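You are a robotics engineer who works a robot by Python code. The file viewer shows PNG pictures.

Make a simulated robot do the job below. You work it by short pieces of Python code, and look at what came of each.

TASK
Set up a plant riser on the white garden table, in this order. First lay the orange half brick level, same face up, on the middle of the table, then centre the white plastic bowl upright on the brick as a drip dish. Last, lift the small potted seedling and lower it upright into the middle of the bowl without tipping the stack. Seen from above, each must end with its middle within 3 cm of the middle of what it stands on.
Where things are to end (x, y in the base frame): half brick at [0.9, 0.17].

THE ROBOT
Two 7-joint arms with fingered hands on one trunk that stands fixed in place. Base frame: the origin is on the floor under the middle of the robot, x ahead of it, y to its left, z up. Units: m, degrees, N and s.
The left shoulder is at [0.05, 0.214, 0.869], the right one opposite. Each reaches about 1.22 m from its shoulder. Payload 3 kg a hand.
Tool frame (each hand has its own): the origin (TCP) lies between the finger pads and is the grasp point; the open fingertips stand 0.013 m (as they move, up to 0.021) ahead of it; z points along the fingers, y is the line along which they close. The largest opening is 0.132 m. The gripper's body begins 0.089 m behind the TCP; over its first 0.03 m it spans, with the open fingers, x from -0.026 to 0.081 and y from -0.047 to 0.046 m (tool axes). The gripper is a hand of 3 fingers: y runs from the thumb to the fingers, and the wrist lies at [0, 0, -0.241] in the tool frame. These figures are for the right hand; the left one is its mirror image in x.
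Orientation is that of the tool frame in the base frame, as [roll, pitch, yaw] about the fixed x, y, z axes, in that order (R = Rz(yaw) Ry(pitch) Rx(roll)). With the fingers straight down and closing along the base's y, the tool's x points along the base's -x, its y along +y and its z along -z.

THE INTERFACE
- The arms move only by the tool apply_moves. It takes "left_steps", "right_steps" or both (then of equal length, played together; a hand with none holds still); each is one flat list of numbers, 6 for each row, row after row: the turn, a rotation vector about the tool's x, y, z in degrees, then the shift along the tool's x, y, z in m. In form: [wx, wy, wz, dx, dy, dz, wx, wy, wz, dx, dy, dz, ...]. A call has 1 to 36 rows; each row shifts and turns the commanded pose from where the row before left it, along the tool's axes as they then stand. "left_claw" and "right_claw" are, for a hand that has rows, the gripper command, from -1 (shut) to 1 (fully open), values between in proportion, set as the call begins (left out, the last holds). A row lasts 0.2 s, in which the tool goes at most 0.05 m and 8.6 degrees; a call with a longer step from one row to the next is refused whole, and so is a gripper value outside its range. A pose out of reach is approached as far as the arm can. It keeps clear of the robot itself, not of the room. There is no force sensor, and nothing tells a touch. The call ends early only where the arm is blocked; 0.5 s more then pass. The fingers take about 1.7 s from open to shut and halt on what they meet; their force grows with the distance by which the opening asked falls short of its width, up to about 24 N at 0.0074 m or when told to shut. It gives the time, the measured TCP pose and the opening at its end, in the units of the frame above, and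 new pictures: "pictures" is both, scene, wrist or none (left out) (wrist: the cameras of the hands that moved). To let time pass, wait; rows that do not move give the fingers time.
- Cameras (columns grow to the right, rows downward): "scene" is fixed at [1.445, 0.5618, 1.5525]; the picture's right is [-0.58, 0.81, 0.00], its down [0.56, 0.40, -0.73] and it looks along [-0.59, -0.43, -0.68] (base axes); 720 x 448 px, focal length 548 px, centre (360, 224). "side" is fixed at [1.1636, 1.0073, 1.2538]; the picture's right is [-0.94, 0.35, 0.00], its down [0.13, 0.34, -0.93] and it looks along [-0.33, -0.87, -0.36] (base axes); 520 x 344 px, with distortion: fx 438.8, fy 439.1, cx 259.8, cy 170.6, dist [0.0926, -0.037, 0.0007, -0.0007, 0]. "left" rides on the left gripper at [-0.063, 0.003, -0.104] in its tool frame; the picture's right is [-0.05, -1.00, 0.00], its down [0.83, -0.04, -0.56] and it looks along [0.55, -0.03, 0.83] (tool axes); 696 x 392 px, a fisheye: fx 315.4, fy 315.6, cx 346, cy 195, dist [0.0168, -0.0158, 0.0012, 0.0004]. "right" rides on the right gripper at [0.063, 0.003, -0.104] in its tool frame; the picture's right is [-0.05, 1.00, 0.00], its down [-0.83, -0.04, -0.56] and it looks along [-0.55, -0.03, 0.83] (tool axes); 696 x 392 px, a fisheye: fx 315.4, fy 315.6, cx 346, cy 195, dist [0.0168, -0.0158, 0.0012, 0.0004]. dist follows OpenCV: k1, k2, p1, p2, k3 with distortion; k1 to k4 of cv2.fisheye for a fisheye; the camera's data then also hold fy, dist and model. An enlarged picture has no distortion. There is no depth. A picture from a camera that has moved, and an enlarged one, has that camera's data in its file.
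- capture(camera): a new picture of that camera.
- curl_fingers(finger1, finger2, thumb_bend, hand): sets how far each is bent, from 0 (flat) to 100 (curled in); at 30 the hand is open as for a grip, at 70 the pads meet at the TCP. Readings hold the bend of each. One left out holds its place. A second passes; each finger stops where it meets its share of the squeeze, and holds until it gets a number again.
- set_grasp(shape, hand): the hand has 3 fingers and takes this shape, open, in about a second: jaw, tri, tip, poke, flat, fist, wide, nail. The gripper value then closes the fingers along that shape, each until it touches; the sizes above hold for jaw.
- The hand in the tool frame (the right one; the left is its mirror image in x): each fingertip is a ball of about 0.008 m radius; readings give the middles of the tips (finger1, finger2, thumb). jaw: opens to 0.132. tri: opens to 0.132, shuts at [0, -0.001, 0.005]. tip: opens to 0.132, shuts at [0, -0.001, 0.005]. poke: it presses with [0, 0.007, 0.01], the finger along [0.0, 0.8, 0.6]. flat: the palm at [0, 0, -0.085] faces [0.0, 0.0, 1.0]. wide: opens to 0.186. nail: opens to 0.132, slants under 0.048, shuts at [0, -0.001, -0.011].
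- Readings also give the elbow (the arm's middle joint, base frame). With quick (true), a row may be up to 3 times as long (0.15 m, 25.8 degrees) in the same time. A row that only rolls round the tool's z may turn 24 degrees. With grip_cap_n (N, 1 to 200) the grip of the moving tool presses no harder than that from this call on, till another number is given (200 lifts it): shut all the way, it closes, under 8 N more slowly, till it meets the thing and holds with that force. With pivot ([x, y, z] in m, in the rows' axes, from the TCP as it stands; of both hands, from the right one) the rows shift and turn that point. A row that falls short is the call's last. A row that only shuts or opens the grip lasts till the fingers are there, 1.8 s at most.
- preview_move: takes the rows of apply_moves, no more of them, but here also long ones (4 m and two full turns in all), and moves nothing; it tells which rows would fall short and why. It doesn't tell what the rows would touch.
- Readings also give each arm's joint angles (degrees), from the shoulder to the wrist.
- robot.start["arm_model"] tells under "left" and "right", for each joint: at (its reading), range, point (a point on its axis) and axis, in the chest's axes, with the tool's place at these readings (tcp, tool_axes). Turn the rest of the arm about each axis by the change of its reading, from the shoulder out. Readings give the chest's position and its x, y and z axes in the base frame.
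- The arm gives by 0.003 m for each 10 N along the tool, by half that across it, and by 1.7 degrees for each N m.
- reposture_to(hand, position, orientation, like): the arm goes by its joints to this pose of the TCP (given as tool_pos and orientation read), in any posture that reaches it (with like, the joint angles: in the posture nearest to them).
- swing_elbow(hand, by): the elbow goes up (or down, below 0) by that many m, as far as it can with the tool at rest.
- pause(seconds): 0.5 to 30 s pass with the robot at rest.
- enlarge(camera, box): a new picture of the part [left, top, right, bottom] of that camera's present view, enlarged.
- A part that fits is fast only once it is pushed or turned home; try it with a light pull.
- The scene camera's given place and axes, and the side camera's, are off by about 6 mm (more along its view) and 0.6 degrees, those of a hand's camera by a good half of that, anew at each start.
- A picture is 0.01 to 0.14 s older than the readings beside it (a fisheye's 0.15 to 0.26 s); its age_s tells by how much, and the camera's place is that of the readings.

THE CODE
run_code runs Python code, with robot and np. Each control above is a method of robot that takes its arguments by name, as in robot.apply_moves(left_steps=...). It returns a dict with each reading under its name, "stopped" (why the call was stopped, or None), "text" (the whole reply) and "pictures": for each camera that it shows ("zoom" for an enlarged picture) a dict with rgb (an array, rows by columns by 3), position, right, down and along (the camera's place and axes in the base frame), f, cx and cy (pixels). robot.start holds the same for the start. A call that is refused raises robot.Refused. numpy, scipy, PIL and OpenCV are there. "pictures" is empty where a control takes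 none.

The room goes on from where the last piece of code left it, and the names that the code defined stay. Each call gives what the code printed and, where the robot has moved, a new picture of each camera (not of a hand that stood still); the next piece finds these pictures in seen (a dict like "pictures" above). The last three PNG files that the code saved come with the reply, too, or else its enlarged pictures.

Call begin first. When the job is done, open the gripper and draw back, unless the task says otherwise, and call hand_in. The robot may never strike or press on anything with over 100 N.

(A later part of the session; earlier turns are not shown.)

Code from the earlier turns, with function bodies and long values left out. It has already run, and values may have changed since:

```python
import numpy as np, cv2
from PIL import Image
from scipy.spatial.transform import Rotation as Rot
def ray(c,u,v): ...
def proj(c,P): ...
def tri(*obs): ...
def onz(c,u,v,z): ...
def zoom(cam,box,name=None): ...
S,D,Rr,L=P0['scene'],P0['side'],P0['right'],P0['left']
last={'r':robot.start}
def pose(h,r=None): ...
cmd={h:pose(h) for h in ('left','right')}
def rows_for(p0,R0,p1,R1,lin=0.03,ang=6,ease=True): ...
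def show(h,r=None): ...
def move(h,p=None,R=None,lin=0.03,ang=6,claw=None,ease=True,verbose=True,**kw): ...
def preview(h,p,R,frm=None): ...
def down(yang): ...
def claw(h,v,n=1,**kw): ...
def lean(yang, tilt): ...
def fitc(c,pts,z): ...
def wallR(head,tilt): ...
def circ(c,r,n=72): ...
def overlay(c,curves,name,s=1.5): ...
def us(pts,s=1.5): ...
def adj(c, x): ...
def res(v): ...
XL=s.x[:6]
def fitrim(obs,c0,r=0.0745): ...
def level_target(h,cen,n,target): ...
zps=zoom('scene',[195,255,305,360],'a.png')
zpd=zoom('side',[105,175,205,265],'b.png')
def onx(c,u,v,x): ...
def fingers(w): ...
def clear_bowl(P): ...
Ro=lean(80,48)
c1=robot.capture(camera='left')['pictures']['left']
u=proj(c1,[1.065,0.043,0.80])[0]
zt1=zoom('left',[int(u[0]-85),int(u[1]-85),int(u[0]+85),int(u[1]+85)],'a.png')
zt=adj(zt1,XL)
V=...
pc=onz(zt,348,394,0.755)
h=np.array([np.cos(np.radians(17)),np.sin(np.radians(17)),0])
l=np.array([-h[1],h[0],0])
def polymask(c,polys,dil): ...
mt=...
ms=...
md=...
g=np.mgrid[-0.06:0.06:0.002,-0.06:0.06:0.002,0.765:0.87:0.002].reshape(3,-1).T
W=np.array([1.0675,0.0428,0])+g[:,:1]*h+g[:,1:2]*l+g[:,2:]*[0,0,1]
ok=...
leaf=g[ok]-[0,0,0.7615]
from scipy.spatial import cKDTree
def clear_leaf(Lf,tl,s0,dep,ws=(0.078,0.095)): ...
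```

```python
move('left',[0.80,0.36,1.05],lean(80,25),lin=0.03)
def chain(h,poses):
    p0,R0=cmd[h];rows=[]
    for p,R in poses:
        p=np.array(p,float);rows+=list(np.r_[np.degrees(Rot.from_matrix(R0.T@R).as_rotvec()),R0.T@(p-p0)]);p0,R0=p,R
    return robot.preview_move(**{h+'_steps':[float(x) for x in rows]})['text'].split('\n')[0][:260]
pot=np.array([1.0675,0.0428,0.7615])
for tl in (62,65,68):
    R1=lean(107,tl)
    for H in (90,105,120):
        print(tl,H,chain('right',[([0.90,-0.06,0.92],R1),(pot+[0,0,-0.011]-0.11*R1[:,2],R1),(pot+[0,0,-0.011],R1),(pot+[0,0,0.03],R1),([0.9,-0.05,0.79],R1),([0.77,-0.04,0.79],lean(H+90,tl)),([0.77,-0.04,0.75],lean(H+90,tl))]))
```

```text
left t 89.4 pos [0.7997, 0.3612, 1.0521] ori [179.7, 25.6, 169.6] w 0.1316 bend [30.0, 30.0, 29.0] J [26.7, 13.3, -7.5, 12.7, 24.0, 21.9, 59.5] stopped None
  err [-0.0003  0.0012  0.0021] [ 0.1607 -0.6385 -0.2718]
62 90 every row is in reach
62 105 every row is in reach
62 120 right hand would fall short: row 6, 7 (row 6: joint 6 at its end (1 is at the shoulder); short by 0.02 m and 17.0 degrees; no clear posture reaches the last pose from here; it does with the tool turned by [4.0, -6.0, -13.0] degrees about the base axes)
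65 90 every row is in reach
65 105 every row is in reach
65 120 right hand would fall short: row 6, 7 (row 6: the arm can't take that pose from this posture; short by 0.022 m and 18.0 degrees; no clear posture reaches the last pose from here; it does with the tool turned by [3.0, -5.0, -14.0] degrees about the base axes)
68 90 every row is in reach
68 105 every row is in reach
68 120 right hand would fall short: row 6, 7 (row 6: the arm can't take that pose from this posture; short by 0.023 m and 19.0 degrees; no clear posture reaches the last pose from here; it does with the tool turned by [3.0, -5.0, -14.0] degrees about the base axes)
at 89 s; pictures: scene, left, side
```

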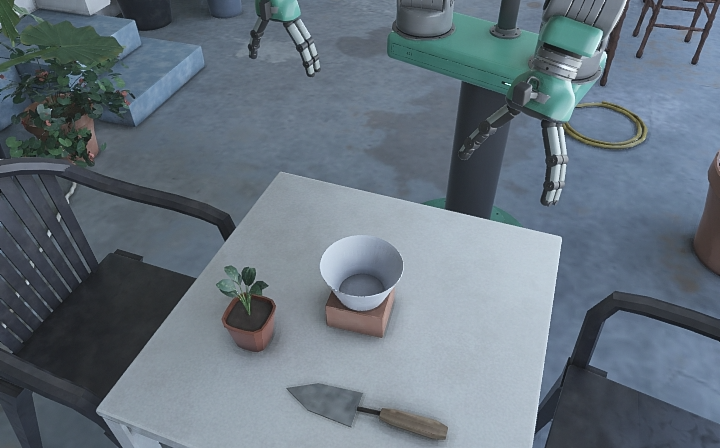

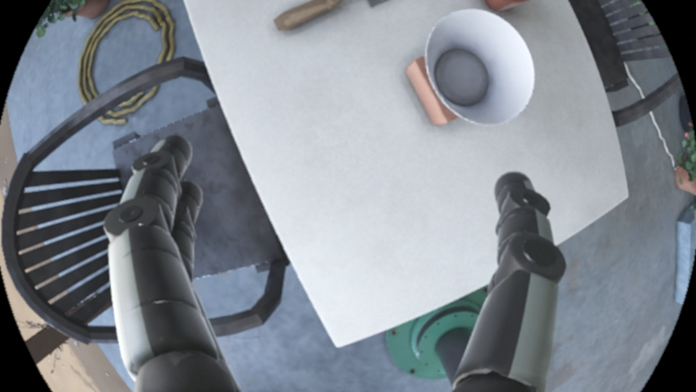

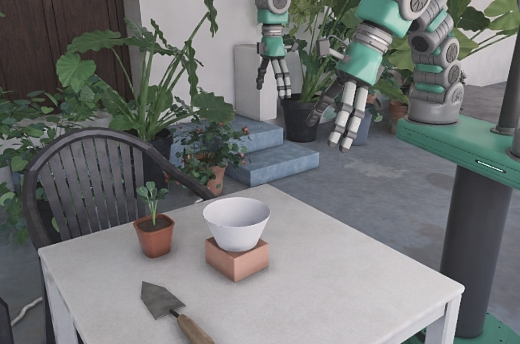

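```python
cmd['right']=pose('right')
R1=lean(107,64)
pot=np.array([1.068,0.0425,0.7615])
g1=pot+[0,0,-0.019]-0.004*h
print(chain('right',[([0.86,-0.08,0.92],R1),(g1-0.11*R1[:,2],R1),(g1,R1),(g1+[0,0,0.04],R1)]))
move('right',[0.86,-0.08,0.92],R1,lin=0.03,claw=0.7)
move('right',g1-0.11*R1[:,2],R1,lin=0.02)
robot.pause(seconds=1)
cr=robot.capture(camera='right')['pictures']['right']
def potrim(c,yaw,z,sc=1):
    o=[]
    base=[(0.0425,0),(0.040,0.0285),(0.0285,0.040)]
    for k in range(4):
        Rz=Rot.from_euler('z',yaw+90*k,degrees=True).as_matrix()
        o+=[Rz@[a*sc,b*sc,0] for a,b in base]
    o=np.array(o+[o[0]]);o=np.concatenate([np.linspace(o[i],o[i+1],5) for i in range(12)])
    return o+[c[0],c[1],z]
overlay(cr,[potrim(pot,17,0.7615),potrim(pot,17,0.687,0.72)],'a.png')
```

```text
every row is in reach
right t 92.6 pos [0.8609, -0.0795, 0.9203] ori [-179.8, 63.9, -162.6] w 0.1101 bend [36.0, 36.0, 37.0] J [-9.5, 14.1, 6.0, 26.1, -20.3, -10.1, -87.4] stopped None
  err [0.0009 0.0005 0.0003] [-0.1135  0.0696  0.2203]
right t 95.2 pos [0.9705, 0.013, 0.792] ori [-179.8, 64.1, -162.6] w 0.1101 bend [36.0, 36.0, 37.0] J [-15.9, 23.8, 3.0, 16.5, -14.7, -7.3, -81.2] stopped None
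  err [0.0009 0.0006 0.0013] [-0.054  -0.1214  0.2202]
at 96 s; pictures: scene, right, side, a.png
```

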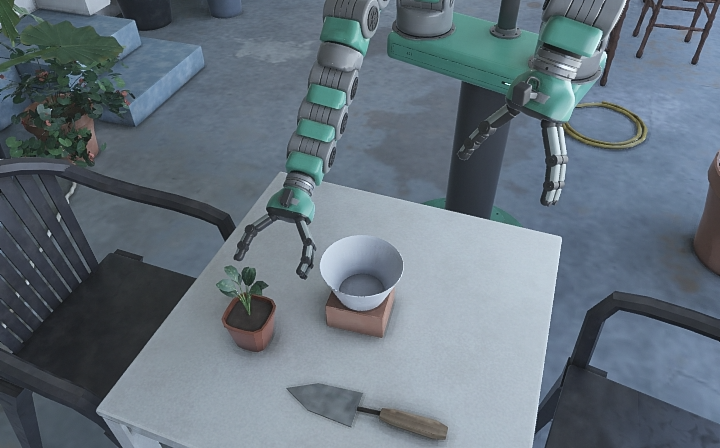

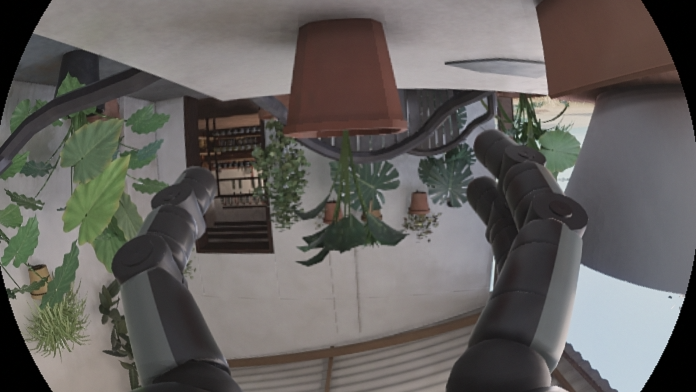

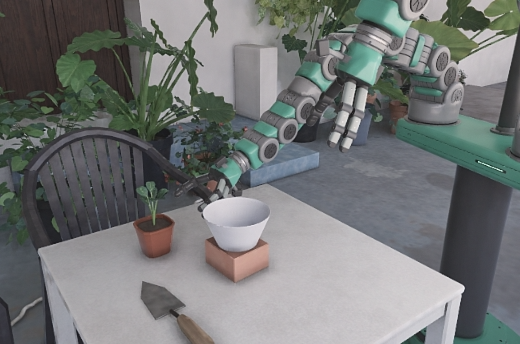

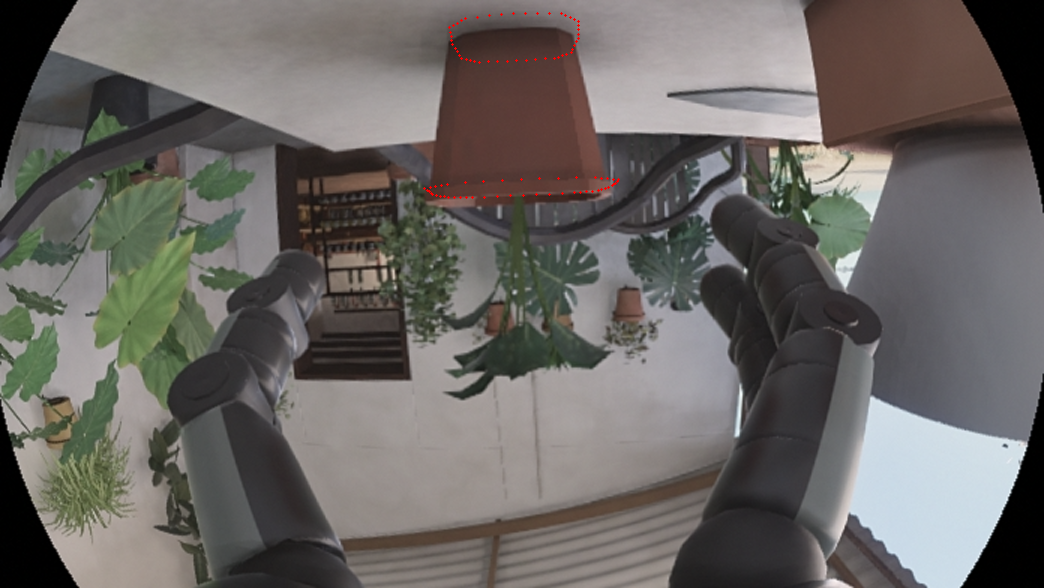

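```python
r=move('right',g1-0.055*R1[:,2],R1,lin=0.012)
cr2=robot.capture(camera='right')['pictures']['right'];overlay(cr2,[potrim(pot,17,0.7615)],'a.png')
zs=zoom('scene',[195,215,345,365],'b.png')
```

```text
right t 98.2 pos [1.0178, 0.0265, 0.7662] ori [-179.8, 64.2, -162.6] w 0.1101 bend [36.0, 36.0, 37.0] J [-11.4, 27.5, -0.9, 11.2, -17.9, -3.9, -74.0] stopped None
  err [ 0.0009 -0.0004 -0.0004] [-0.0243 -0.2169  0.2201]
at 98 s; pictures: scene, right, side, a.png, b.png
```

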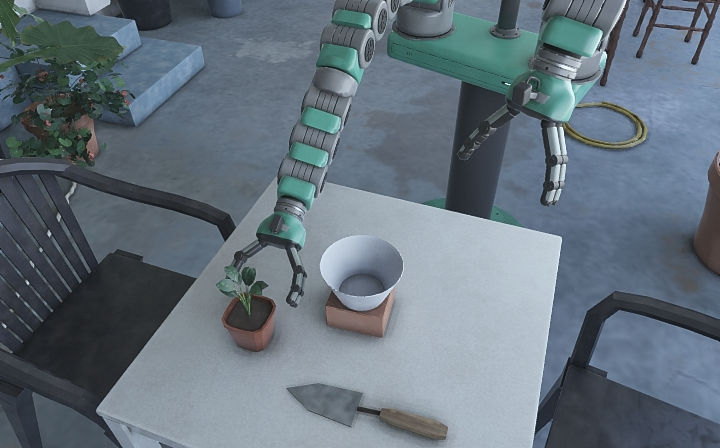

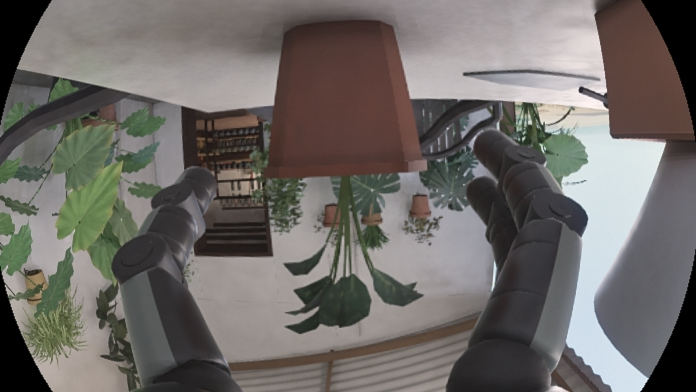

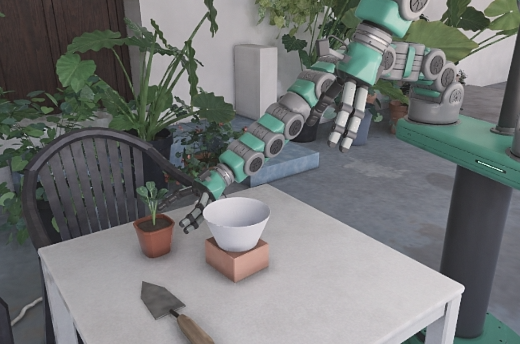

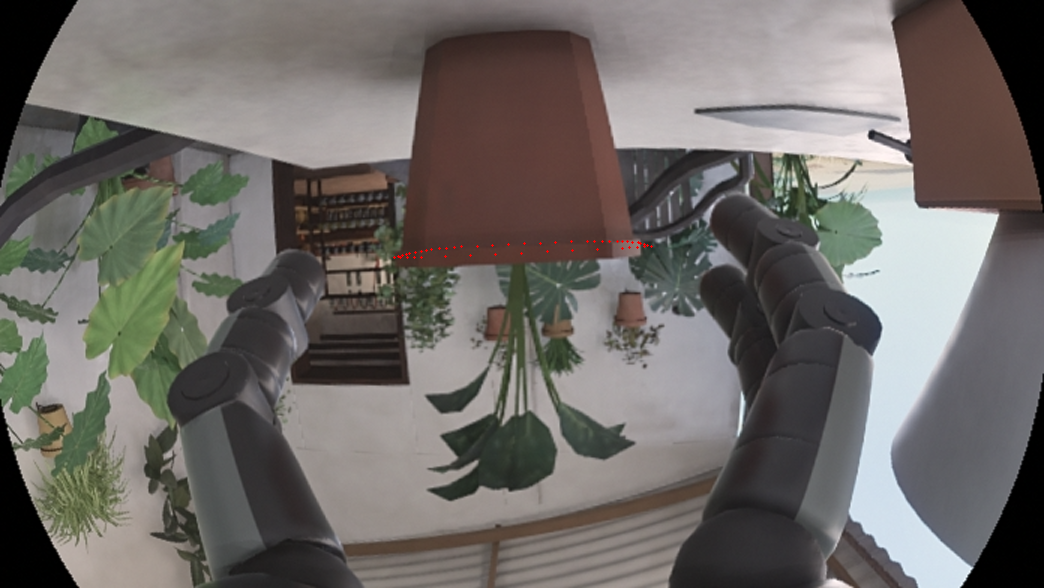

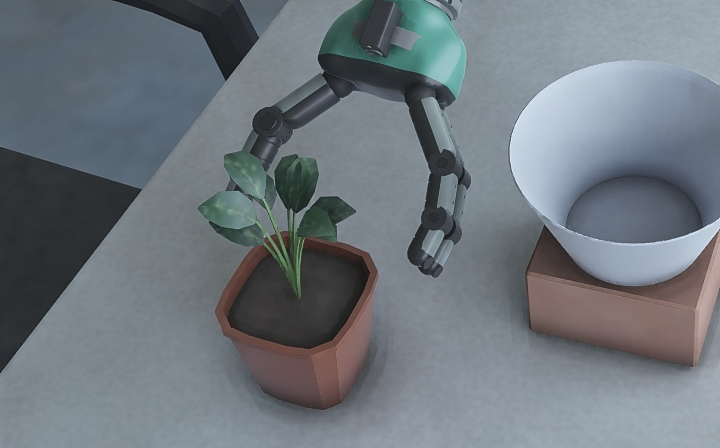

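```python
r=move('right',g1,R1,lin=0.01)
cr3=robot.capture(camera='right')['pictures']['right'];overlay(cr3,[potrim(pot,17,0.7615)],'a.png')
zs=zoom('scene',[195,235,325,365],'b.png');zd=zoom('side',[105,160,225,265],'c.png')
```

```text
right t 100.2 pos [1.0646, 0.0425, 0.7417] ori [-179.9, 63.9, -162.8] w 0.1101 bend [36.0, 36.0, 37.0] J [1.3, 36.1, -9.9, -2.1, -10.5, 5.7, -85.4] stopped None
  err [ 0.0004  0.0012 -0.0008] [-0.0714  0.0827  0.1102]
at 100 s; pictures: scene, right, side, a.png, b.png, c.png
```

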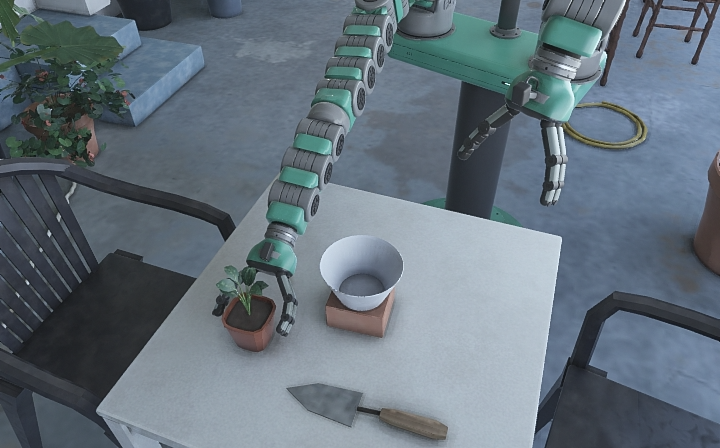

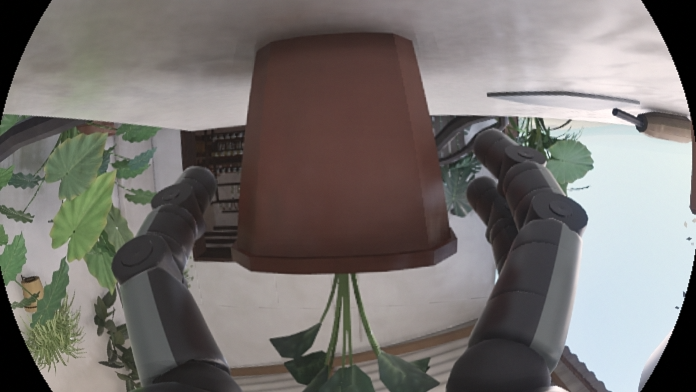

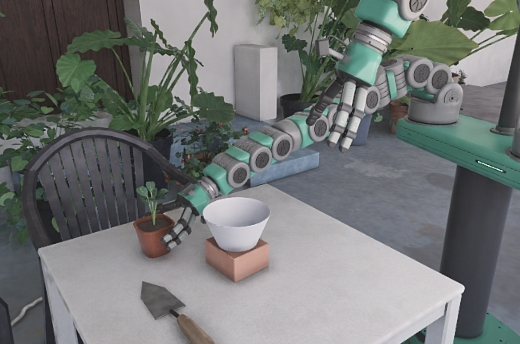

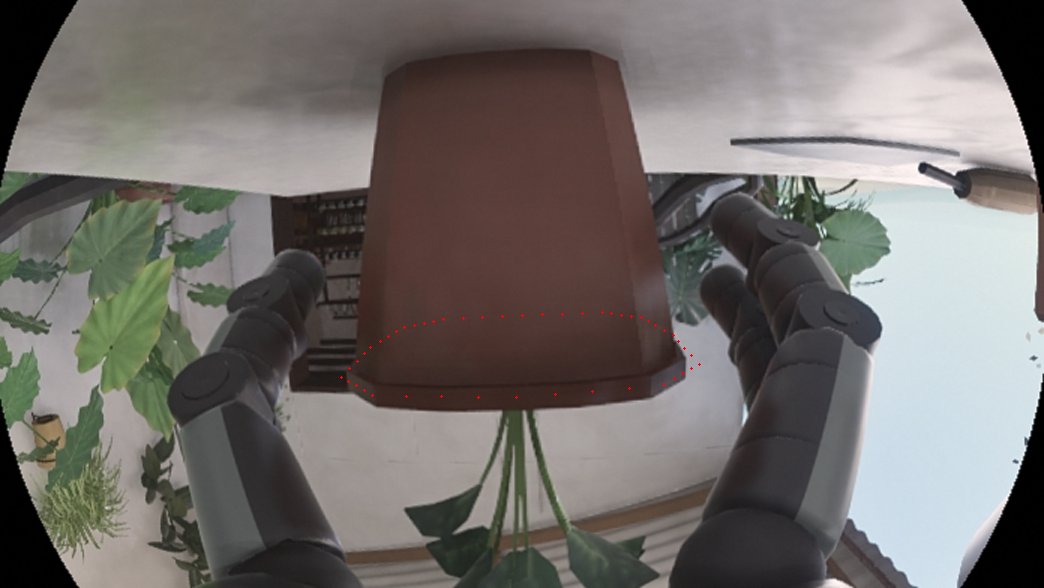

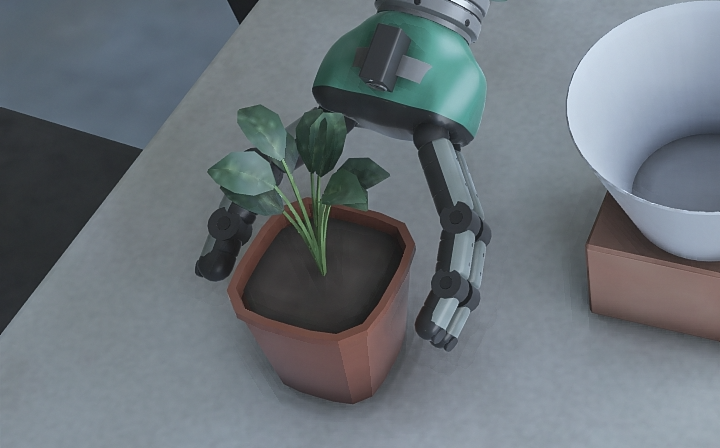

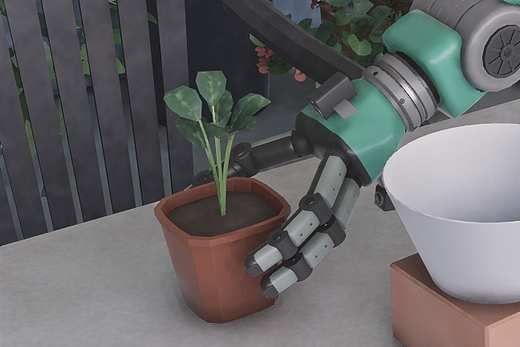

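```python
claw('right',-1,6,grip_cap_n=14)
cg=robot.capture(camera='right')['pictures']['right'];Image.fromarray(cg['rgb']).save('a.png')
pg1=pose('right')
r=move('right',g1+[0,0,0.025],R1,lin=0.006);print(r['right_fingertips'])
zs=zoom('scene',[195,235,325,365],'b.png');zd=zoom('side',[105,160,225,265],'c.png')
```

```text
right t 103.1 pos [1.065, 0.0424, 0.7419] ori [179.9, 64.1, -162.9] w 0.0715 bend [50.0, 48.0, 48.0] J [1.3, 36.2, -9.9, -2.1, -10.6, 5.7, -85.2] stopped None
[[0.0125, 0.0409, 0.0049], [-0.012, 0.0449, 0.0052], [0.0006, -0.0462, 0.0037]]
right t 104.9 pos [1.0637, 0.0418, 0.7682] ori [-180.0, 64.2, -162.9] w 0.0712 bend [50.0, 48.0, 48.0] J [-1.1, 33.0, -8.2, 1.7, -7.6, 3.5, -84.8] stopped None
  err [-0.0005  0.0005  0.0007] [ 0.0586 -0.1912  0.1   ]
[[0.0125, 0.0409, 0.0049], [-0.012, 0.0449, 0.0052], [0.0006, -0.0462, 0.0037]]
at 105 s; pictures: scene, right, side, a.png, b.png, c.png
```

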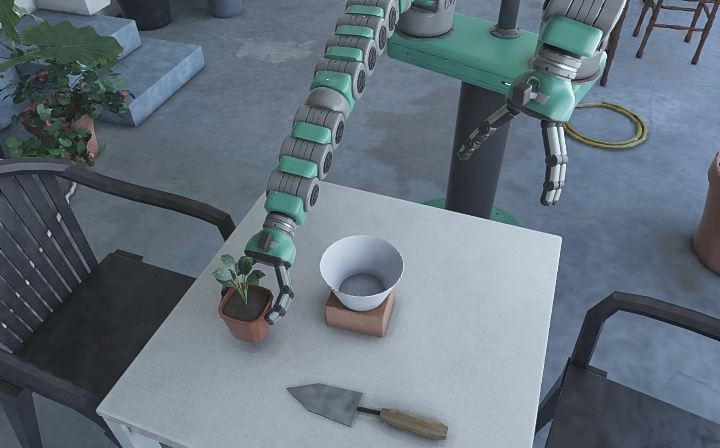

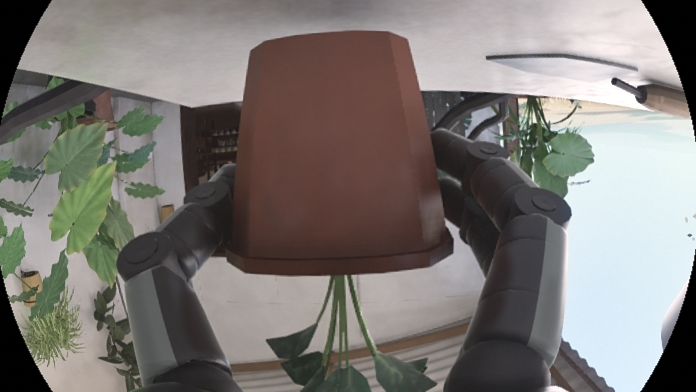

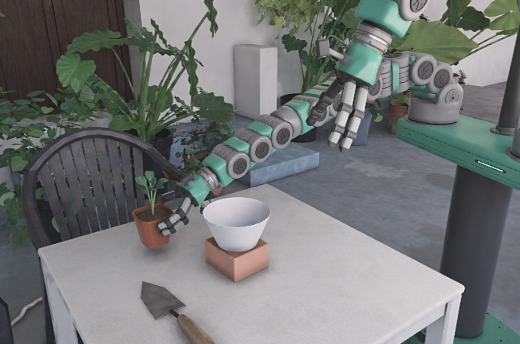

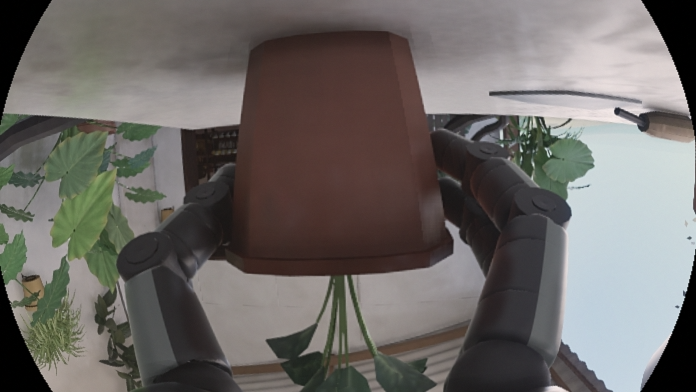

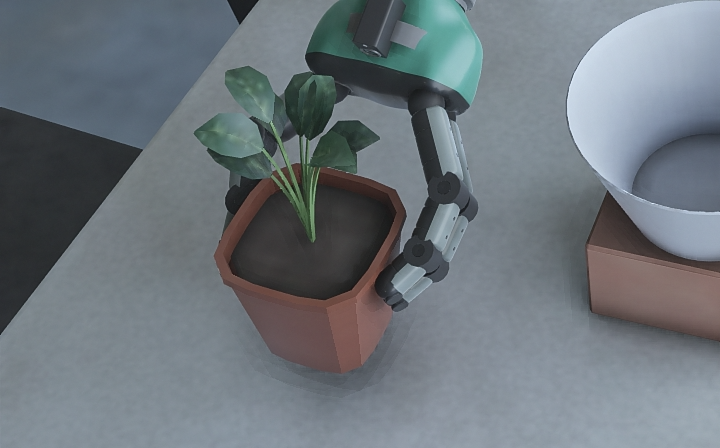

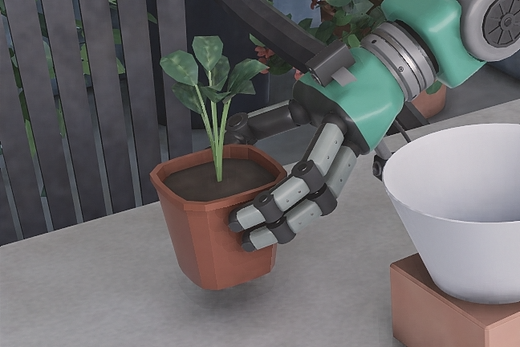

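```python
P2=np.array([0.75,-0.03,0.7425])
R2=lean(195,64)
print(chain('right',[([0.93,-0.04,0.775],R1),([0.84,-0.05,0.775],lean(150,64)),(P2+[0,0,0.03],R2),(P2,R2),(P2-0.1*R2[:,2],R2)]))
r=move('right',[0.93,-0.04,0.775],R1,lin=0.015)
r=move('right',[0.84,-0.05,0.775],lean(150,64),lin=0.012,ang=4);print(r['right_elbow'])
```

```text
right hand would fall short: row 5 (row 5: joint 6 at its end (1 is at the shoulder); short by 0.012 m and 0.0 degrees; no clear posture reaches the last pose from here; it does with the tool turned by [2.0, -6.0, -13.0] degrees about the base axes)
right t 107.9 pos [0.9298, -0.0403, 0.7757] ori [179.9, 64.2, -162.9] w 0.0712 bend [50.0, 48.0, 48.0] J [0.9, 22.1, -9.1, 20.2, -7.7, -11.0, -77.6] stopped None
  err [-0.0002 -0.0003  0.0007] [ 0.1004 -0.1784  0.19  ]
right t 111.0 pos [0.8417, -0.0511, 0.7748] ori [-179.7, 64.1, -119.7] w 0.0711 bend [50.0, 48.0, 48.0] J [25.6, 23.4, -15.2, 16.7, -77.5, -18.9, -42.9] stopped None
  err [ 0.0017 -0.0011 -0.0002] [ 0.0214 -0.1636  0.0302]
[0.5464, -0.2818, 1.0865]
at 111 s; pictures: scene, right, side
```

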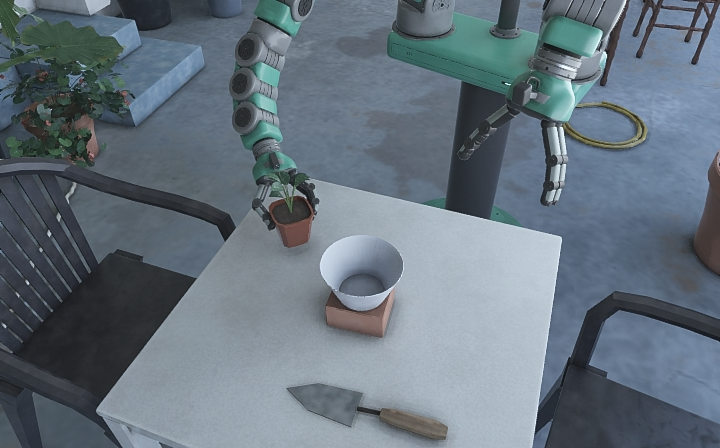

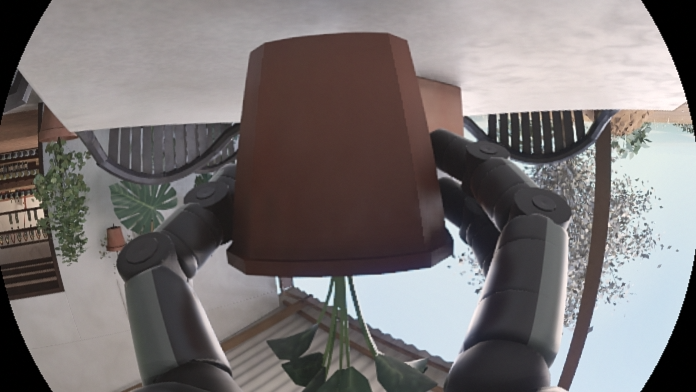

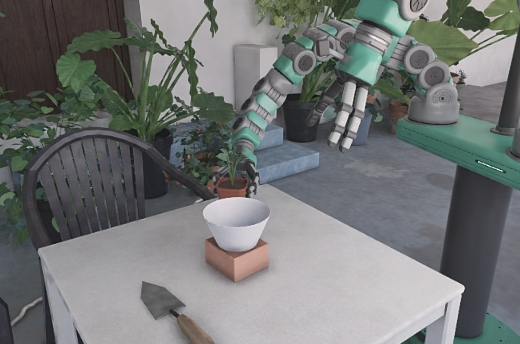

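```python
for PP in ([0.75,-0.03],[0.73,0.0]):
  for H in (95,100):
    P=np.array([*PP,0.7425]);R2=lean(H+90,64);R3=lean(H-90,41)
    print(PP,H,chain('right',[(P+[0,0,0.03],R2),(P,R2),(P-0.11*R2[:,2],R2)]))
    print('   ',chain('right',[([0.72,-0.1,0.95],lean(100,41)),(P+[0,0,0.01]-0.14*R3[:,2],R3),(P+[0,0,0.01],R3),(P+[0,0,0.18],R3),([0.9,0.17,0.92],lean(110,41)),([0.9,0.17,0.81],lean(110,41))]))
```

```text
[0.75, -0.03] 95 every row is in reach
    right hand would fall short: row 2 (row 2: joint 6 at its end (1 is at the shoulder); short by 0.01 m and 4.0 degrees; another posture of the arm reaches the last pose)
[0.75, -0.03] 100 every row is in reach
    every row is in reach
[0.73, 0.0] 95 every row is in reach
    right hand would fall short: row 2, 3 (row 2: joint 6 at its end (1 is at the shoulder); short by 0.012 m and 5.0 degrees; another posture of the arm reaches the last pose)
[0.73, 0.0] 100 every row is in reach
    every row is in reach
at 111 s; pictures: scene, side
```

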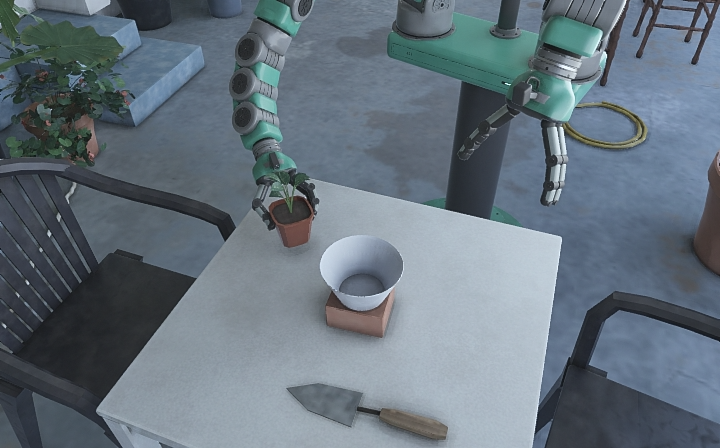

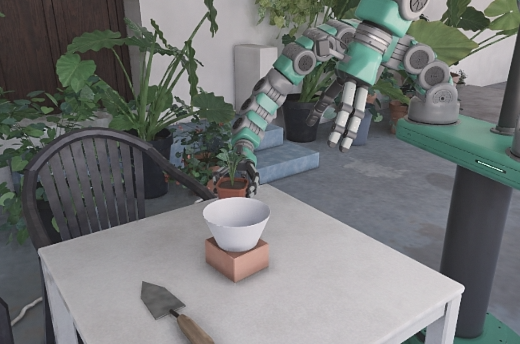

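```python
P2=np.array([0.73,-0.01,0.7425]);R2=lean(191,64)
print(chain('right',[(P2+[0,0,0.03],R2),(P2,R2),(P2-0.11*R2[:,2],R2)]))
r=move('right',P2+[0,0,0.03],R2,lin=0.012,ang=4);print(r['right_elbow'])
r=move('right',P2+[0,0,0.005],R2,lin=0.006)
u=proj(S,P2)[0];zs=zoom('scene',[int(u[0]-70),int(u[1]-70),int(u[0]+70),int(u[1]+50)],'b.png')
```

```text
every row is in reach
right t 113.9 pos [0.7309, -0.0109, 0.7729] ori [-180.0, 64.1, -79.0] w 0.071 bend [50.0, 48.0, 48.0] J [28.4, 28.4, -14.8, 7.9, -115.3, -29.1, -29.4] stopped None
  err [ 0.0009 -0.0009  0.0004] [ 0.0982  0.0191 -0.    ]
[0.5741, -0.3106, 1.034]
right t 115.6 pos [0.7314, -0.0113, 0.7475] ori [-180.0, 64.1, -79.0] w 0.071 bend [50.0, 48.0, 48.0] J [28.3, 29.5, -14.5, 7.4, -116.9, -28.9, -29.8] stopped None
  err [ 0.0014 -0.0013  0.    ] [ 0.0982  0.0191 -0.    ]
at 116 s; pictures: scene, right, side, b.png
```

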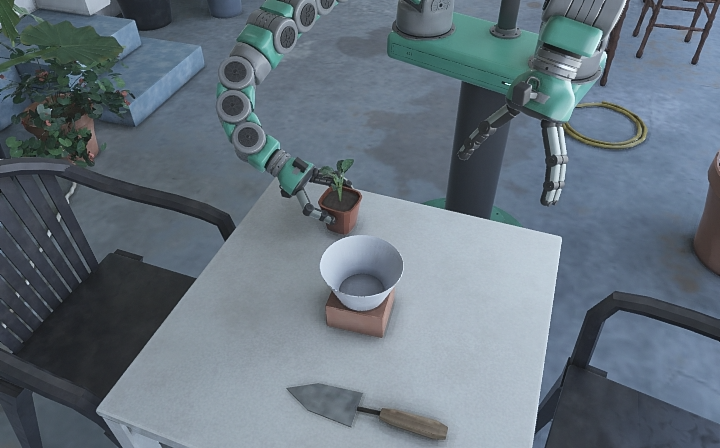

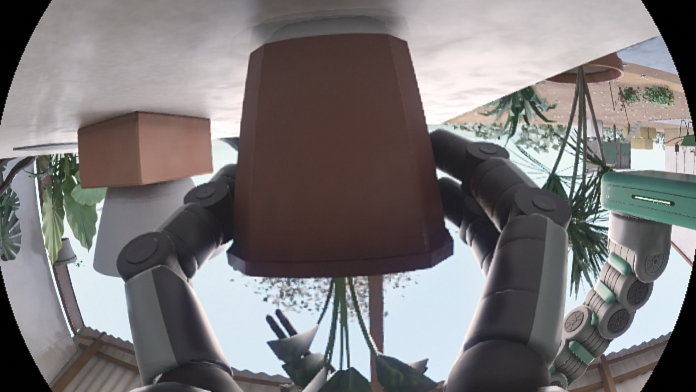

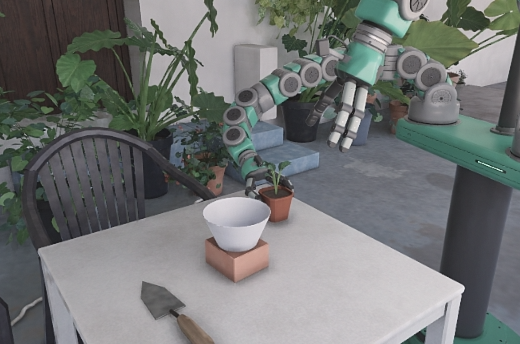

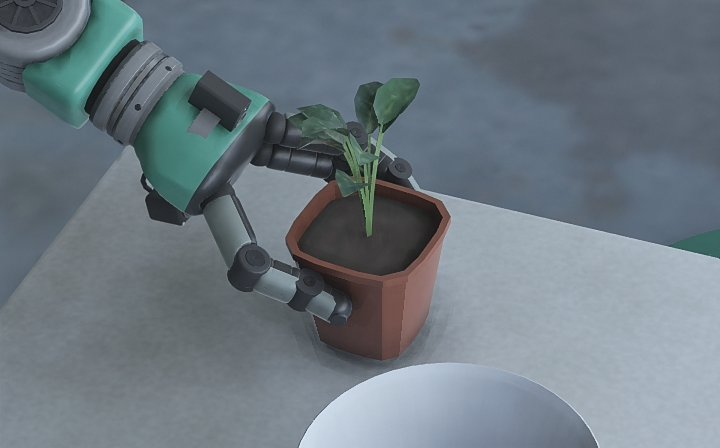

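```python
r=move('right',P2+[0,0,-0.0012],R2,lin=0.002)
p,R=pose('right');pot2=p+R@pg1[1].T@(pot-pg1[0]);print('pot2',pot2)
Image.fromarray(robot.capture(camera='right')['pictures']['right']['rgb']).save('a.png')
claw('right',0.25,3);claw('right',0.7,4)
r=move('right',P2-0.11*R2[:,2],R2,lin=0.012)
```

```text
right t 116.9 pos [0.7302, -0.0102, 0.7423] ori [179.9, 64.2, -79.1] w 0.071 bend [50.0, 48.0, 48.0] J [28.2, 29.8, -14.4, 7.2, -117.2, -28.8, -29.8] stopped None
  err [ 0.0002 -0.0002  0.001 ] [ 0.1881  0.0809 -0.01  ]
pot2 [ 0.7304 -0.0072  0.7619]
right t 118.5 pos [0.7311, -0.0094, 0.7402] ori [-180.0, 64.2, -79.0] w 0.0818 bend [45.0, 45.0, 45.0] J [28.2, 29.8, -14.4, 7.2, -117.3, -28.8, -29.9] stopped None
[[0.0122, 0.049, 0.0047], [-0.0117, 0.049, 0.0043], [0.0005, -0.0502, 0.0043]]
right t 120.1 pos [0.7311, -0.0094, 0.7402] ori [-180.0, 64.2, -79.0] w 0.1116 bend [36.0, 36.0, 37.0] J [28.2, 29.8, -14.4, 7.2, -117.3, -28.8, -29.9] stopped None
[[0.0115, 0.0643, 0.0054], [-0.0118, 0.0635, 0.0057], [0.0003, -0.0647, 0.0045]]
right t 122.8 pos [0.7499, -0.1072, 0.7902] ori [-180.0, 64.1, -79.1] w 0.1116 bend [36.0, 36.0, 37.0] J [28.5, 29.7, -9.1, 4.8, -121.5, -33.3, -26.2] stopped None
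  err [ 0.001  -0.0001 -0.0005] [ 0.0982  0.019  -0.1   ]
at 123 s; pictures: scene, right, side, a.png
```

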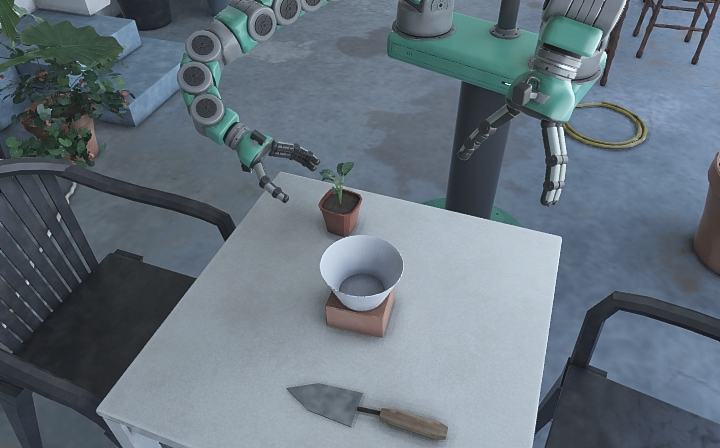

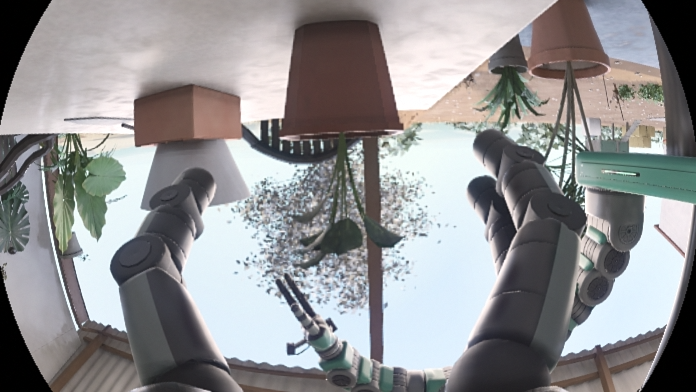

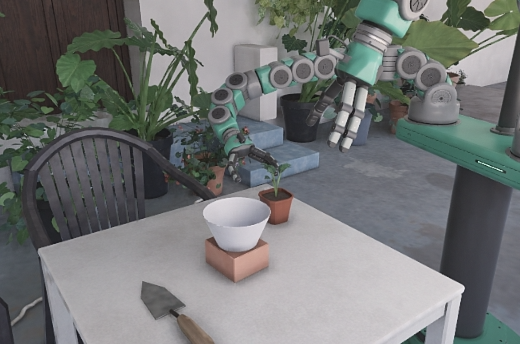

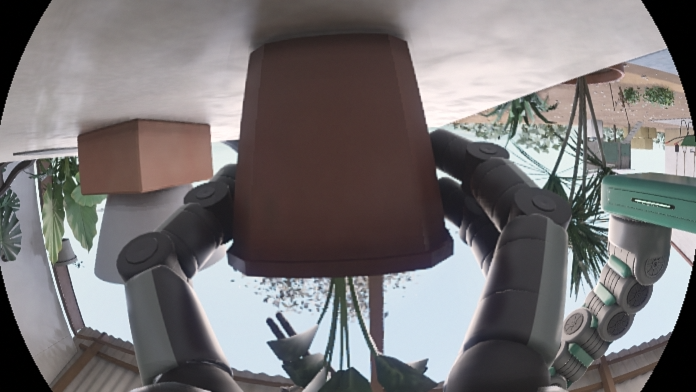

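```python
print(chain('right',[([0.76,-0.16,0.88],lean(170,55)),([0.72,-0.25,1.0],lean(100,41))]))
move('right',[0.76,-0.16,0.88],lean(170,55),lin=0.02)
move('right',[0.72,-0.25,1.0],lean(100,41),lin=0.025,ang=7)
Ro=lean(90,30)
move('left',[0.89,0.17,0.95],Ro,lin=0.025)
c1=robot.capture(camera='left')['pictures']['left'];u=proj(c1,[0.899,0.172,0.82])[0]
zb1=zoom('left',[int(u[0]-110),int(u[1]-110),int(u[0]+110),int(u[1]+110)],'a.png')
move('left',[0.735,0.0,0.95],lean(80,30),lin=0.025)
c2=robot.capture(camera='left')['pictures']['left'];u=proj(c2,[0.731,-0.007,0.80])[0]
zt2=zoom('left',[int(u[0]-80),int(u[1]-80),int(u[0]+80),int(u[1]+80)],'b.png')
```

```text
every row is in reach
right t 124.9 pos [0.761, -0.1604, 0.8811] ori [180.0, 55.1, -99.7] w 0.1116 bend [36.0, 36.0, 37.0] J [29.8, 20.1, -9.4, 14.5, -114.2, -26.7, -28.9] stopped None
  err [ 0.001  -0.0004  0.0011] [ 0.0985 -0.0171  0.3   ]
right t 127.8 pos [0.7216, -0.2511, 1.001] ori [179.5, 40.8, -170.4] w 0.1117 bend [36.0, 36.0, 37.0] J [18.9, 5.8, -14.1, 27.1, -97.9, -11.1, 14.2] stopped None
  err [ 0.0016 -0.0011  0.001 ] [ 0.3384  0.2614 -0.0726]
left t 130.6 pos [0.8894, 0.1708, 0.9513] ori [179.8, 30.2, 179.3] w 0.1316 bend [30.0, 30.0, 29.0] J [23.4, 17.2, -18.9, 10.0, 19.6, 17.5, 95.6] stopped None
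  err [-0.0006  0.0008  0.0013] [ 0.1718 -0.2011 -0.5997]
left t 133.3 pos [0.732, 0.0004, 0.948] ori [179.9, 30.5, 169.7] w 0.1316 bend [30.0, 30.0, 29.0] J [0.8, 9.4, -20.5, 21.4, 46.0, 11.7, 78.0] stopped None
  err [-0.003   0.0004 -0.002 ] [-0.0031 -0.5074 -0.2496]
at 133 s; pictures: scene, right, left, side, a.png, b.png
```

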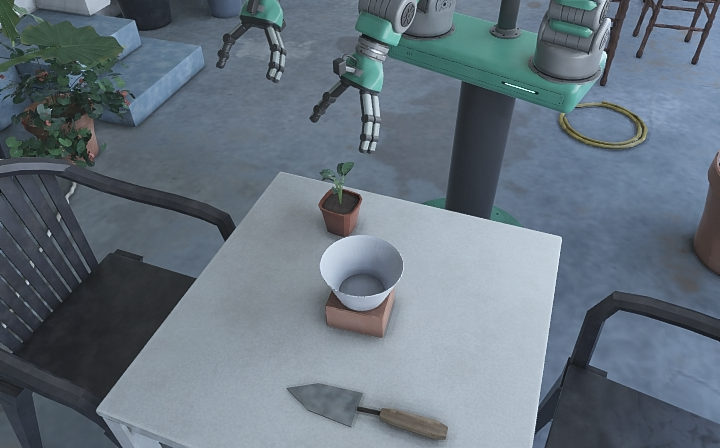

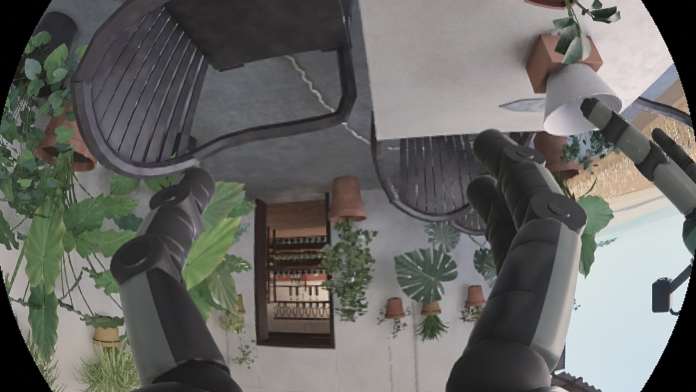

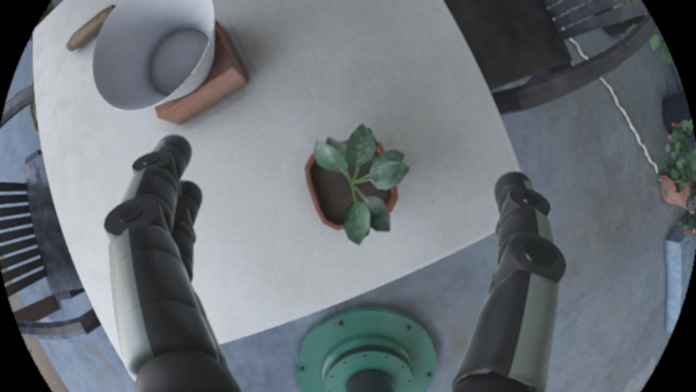

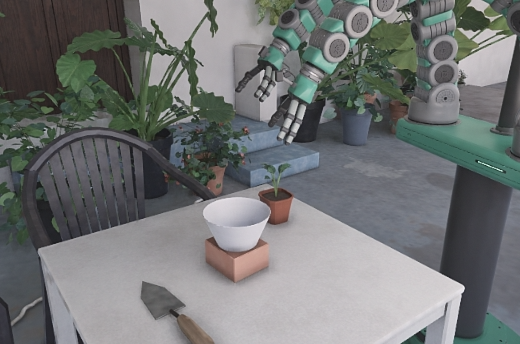

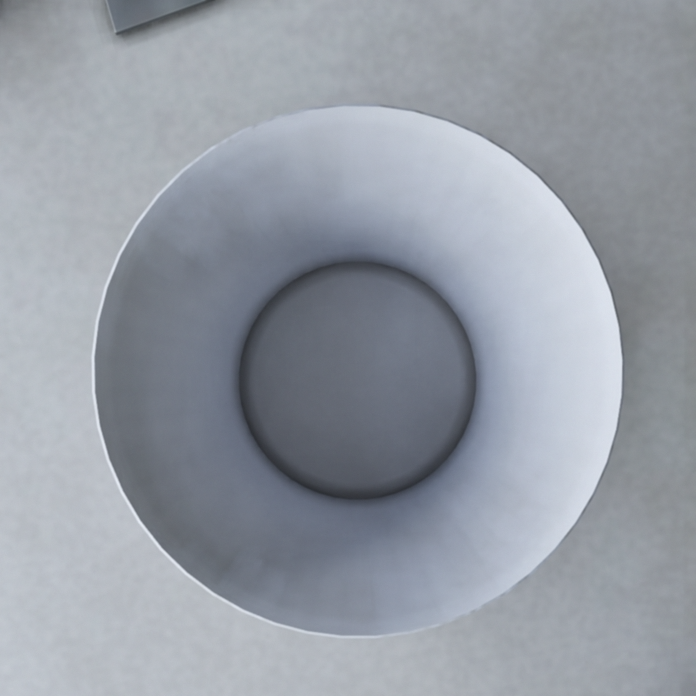

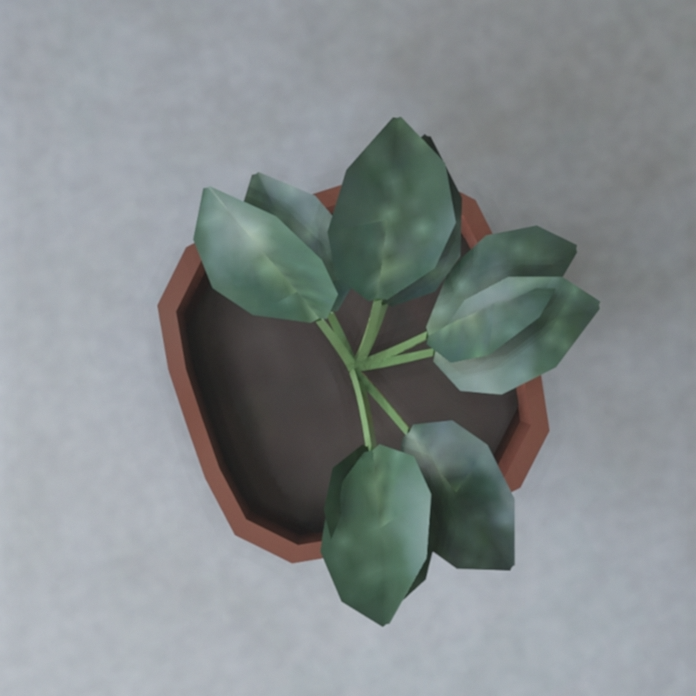

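```python
zb_=adj(zb1,XL);zt_=adj(zt2,XL)
rb=[(358,106),(623,371),(358,637),(92,371),(171,182),(545,183),(546,558),(171,559)]
for z in (0.82,0.8235):print(fitc(zb_,rb,z))
print(fitc(zb_,[(358,261),(476,380),(358,499),(239,380)],0.75))
V=np.array([onz(zt_,*q,0.7615) for q in [(158,305),(189,246),(236,533),(293,562),(549,429),(520,487),(474,197),(185,422)]]);print(V)
print('centre',(V[0]+V[4])/2,(V[1]+V[5])/2,(V[2]+V[6])/2,'stem',onz(zt_,358,368,0.755))
print('yaw',np.degrees(np.arctan2(*(V[0]-V[2])[[1,0]])),np.degrees(np.arctan2(*(V[6]-V[4])[[1,0]])),np.degrees(np.arctan2(*(V[3]-V[5])[[1,0]])))
```

```text
(array([0.8981, 0.1703, 0.0749]), np.float64(0.0002217962054455319))
(array([0.8981, 0.1703, 0.0739]), np.float64(0.00021872790968072153))
(array([0.8979, 0.1704, 0.0428]), np.float64(1.985355583064563e-05))
[[ 0.7491  0.0342  0.7615]
 [ 0.7619  0.0249  0.7615]
 [ 0.6925  0.0236  0.7615]
 [ 0.6836  0.011   0.7615]
 [ 0.7069 -0.0543  0.7615]
 [ 0.694  -0.0456  0.7615]
 [ 0.7641 -0.0436  0.7615]
 [ 0.7206  0.0319  0.7615]]
centre [ 0.728  -0.0101  0.7615] [ 0.7279 -0.0103  0.7615] [ 0.7283 -0.01    0.7615] stem [ 0.7275 -0.0111  0.755 ]
yaw 10.609964748997015 10.587416474099461 100.37731400372543
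at 133 s; pictures: none, as the robot has not moved
```

```python
move('left',[0.78,0.20,1.05],lean(85,30),lin=0.03)
move('left',[0.80,0.48,1.05],lean(80,30),lin=0.035)
pot2=np.array([0.729,-0.009,0.7625]);H3=-79.5;h3=np.array([np.cos(np.radians(H3)),np.sin(np.radians(H3)),0])
R3=lean(H3+90,41)
g3=pot2-0.003*h3+[0,0,-0.007]
ap=lean(H3+90,52)[:,2]
path=[([0.70,-0.02,1.0],lean(60,35)),([0.71,0.085,0.90],R3),(g3-0.10*ap,R3),(g3,R3),(g3+[0,0,0.17],R3),([0.9,0.17,0.925],lean(110,41)),([0.9,0.17,0.815],lean(110,41))]
print(chain('right',path))
```

```text
left t 135.7 pos [0.7779, 0.2001, 1.0489] ori [179.9, 30.3, 174.6] w 0.1316 bend [30.0, 30.0, 29.0] J [17.8, 9.1, -14.1, 18.0, 34.8, 16.6, 71.1] stopped None
  err [-0.0021  0.0001 -0.0011] [ 0.0589 -0.3066 -0.3498]
left t 138.3 pos [0.7998, 0.4805, 1.0515] ori [179.8, 30.3, 169.6] w 0.1316 bend [30.0, 30.0, 29.0] J [30.4, 15.1, -2.4, 11.2, 22.9, 22.1, 48.4] stopped None
  err [-0.0002  0.0005  0.0015] [ 0.1171 -0.3259 -0.2995]
right hand would fall short: row 2, 3, 4, 5, 6, 7 (row 2: joint 3, 5, 7 at its end (1 is at the shoulder); short by 0.104 m and 35.0 degrees; another posture of the arm reaches the last pose)
at 138 s; pictures: scene, left, side
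```

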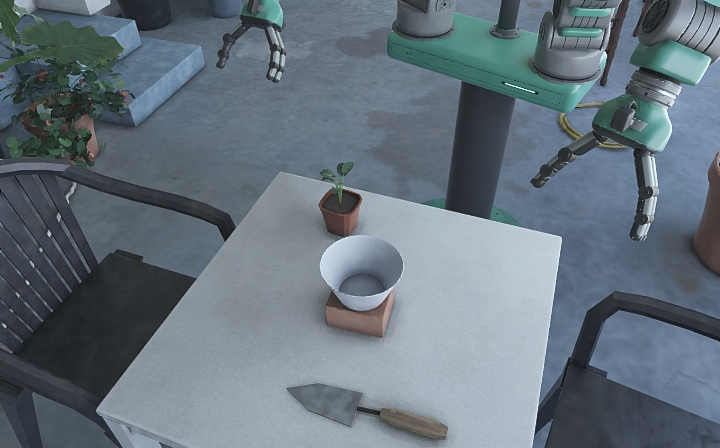

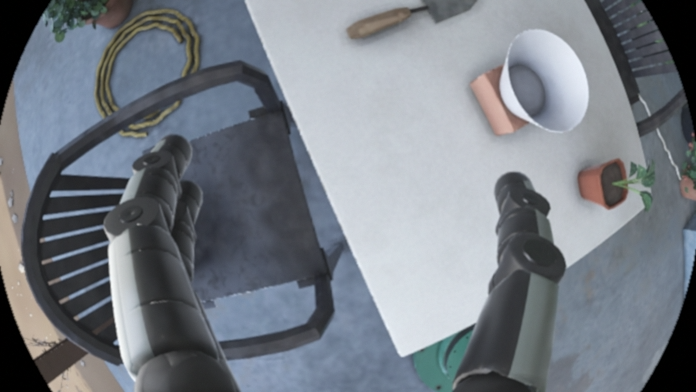

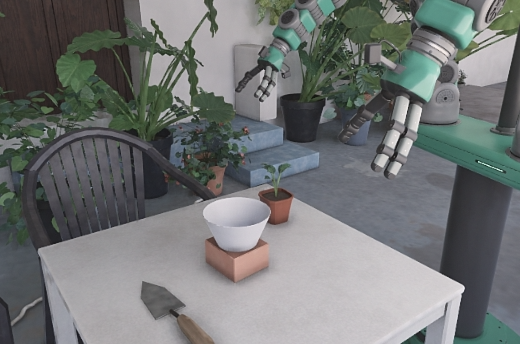

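```python
r=robot.reposture_to(hand='right',position=[0.672,-0.20,1.03],orientation=[180,0,-172],like=[-18.0,11.7,11.3,13.8,-18.3,29.3,-92.7]);last['r']=r;show('right');cmd['right']=pose('right')
path[0]=([0.70,-0.02,1.0],lean(50,25))
print(chain('right',path))
```

```text
right t 143.5 pos [0.672, -0.1999, 1.0291] ori [-179.9, 0.1, -172.0] w 0.1117 bend [36.0, 36.0, 37.0] J [-19.4, 11.6, 12.2, 13.0, -20.0, 30.2, -93.3] stopped None
every row is in reach
at 143 s; pictures: scene, right, side
```

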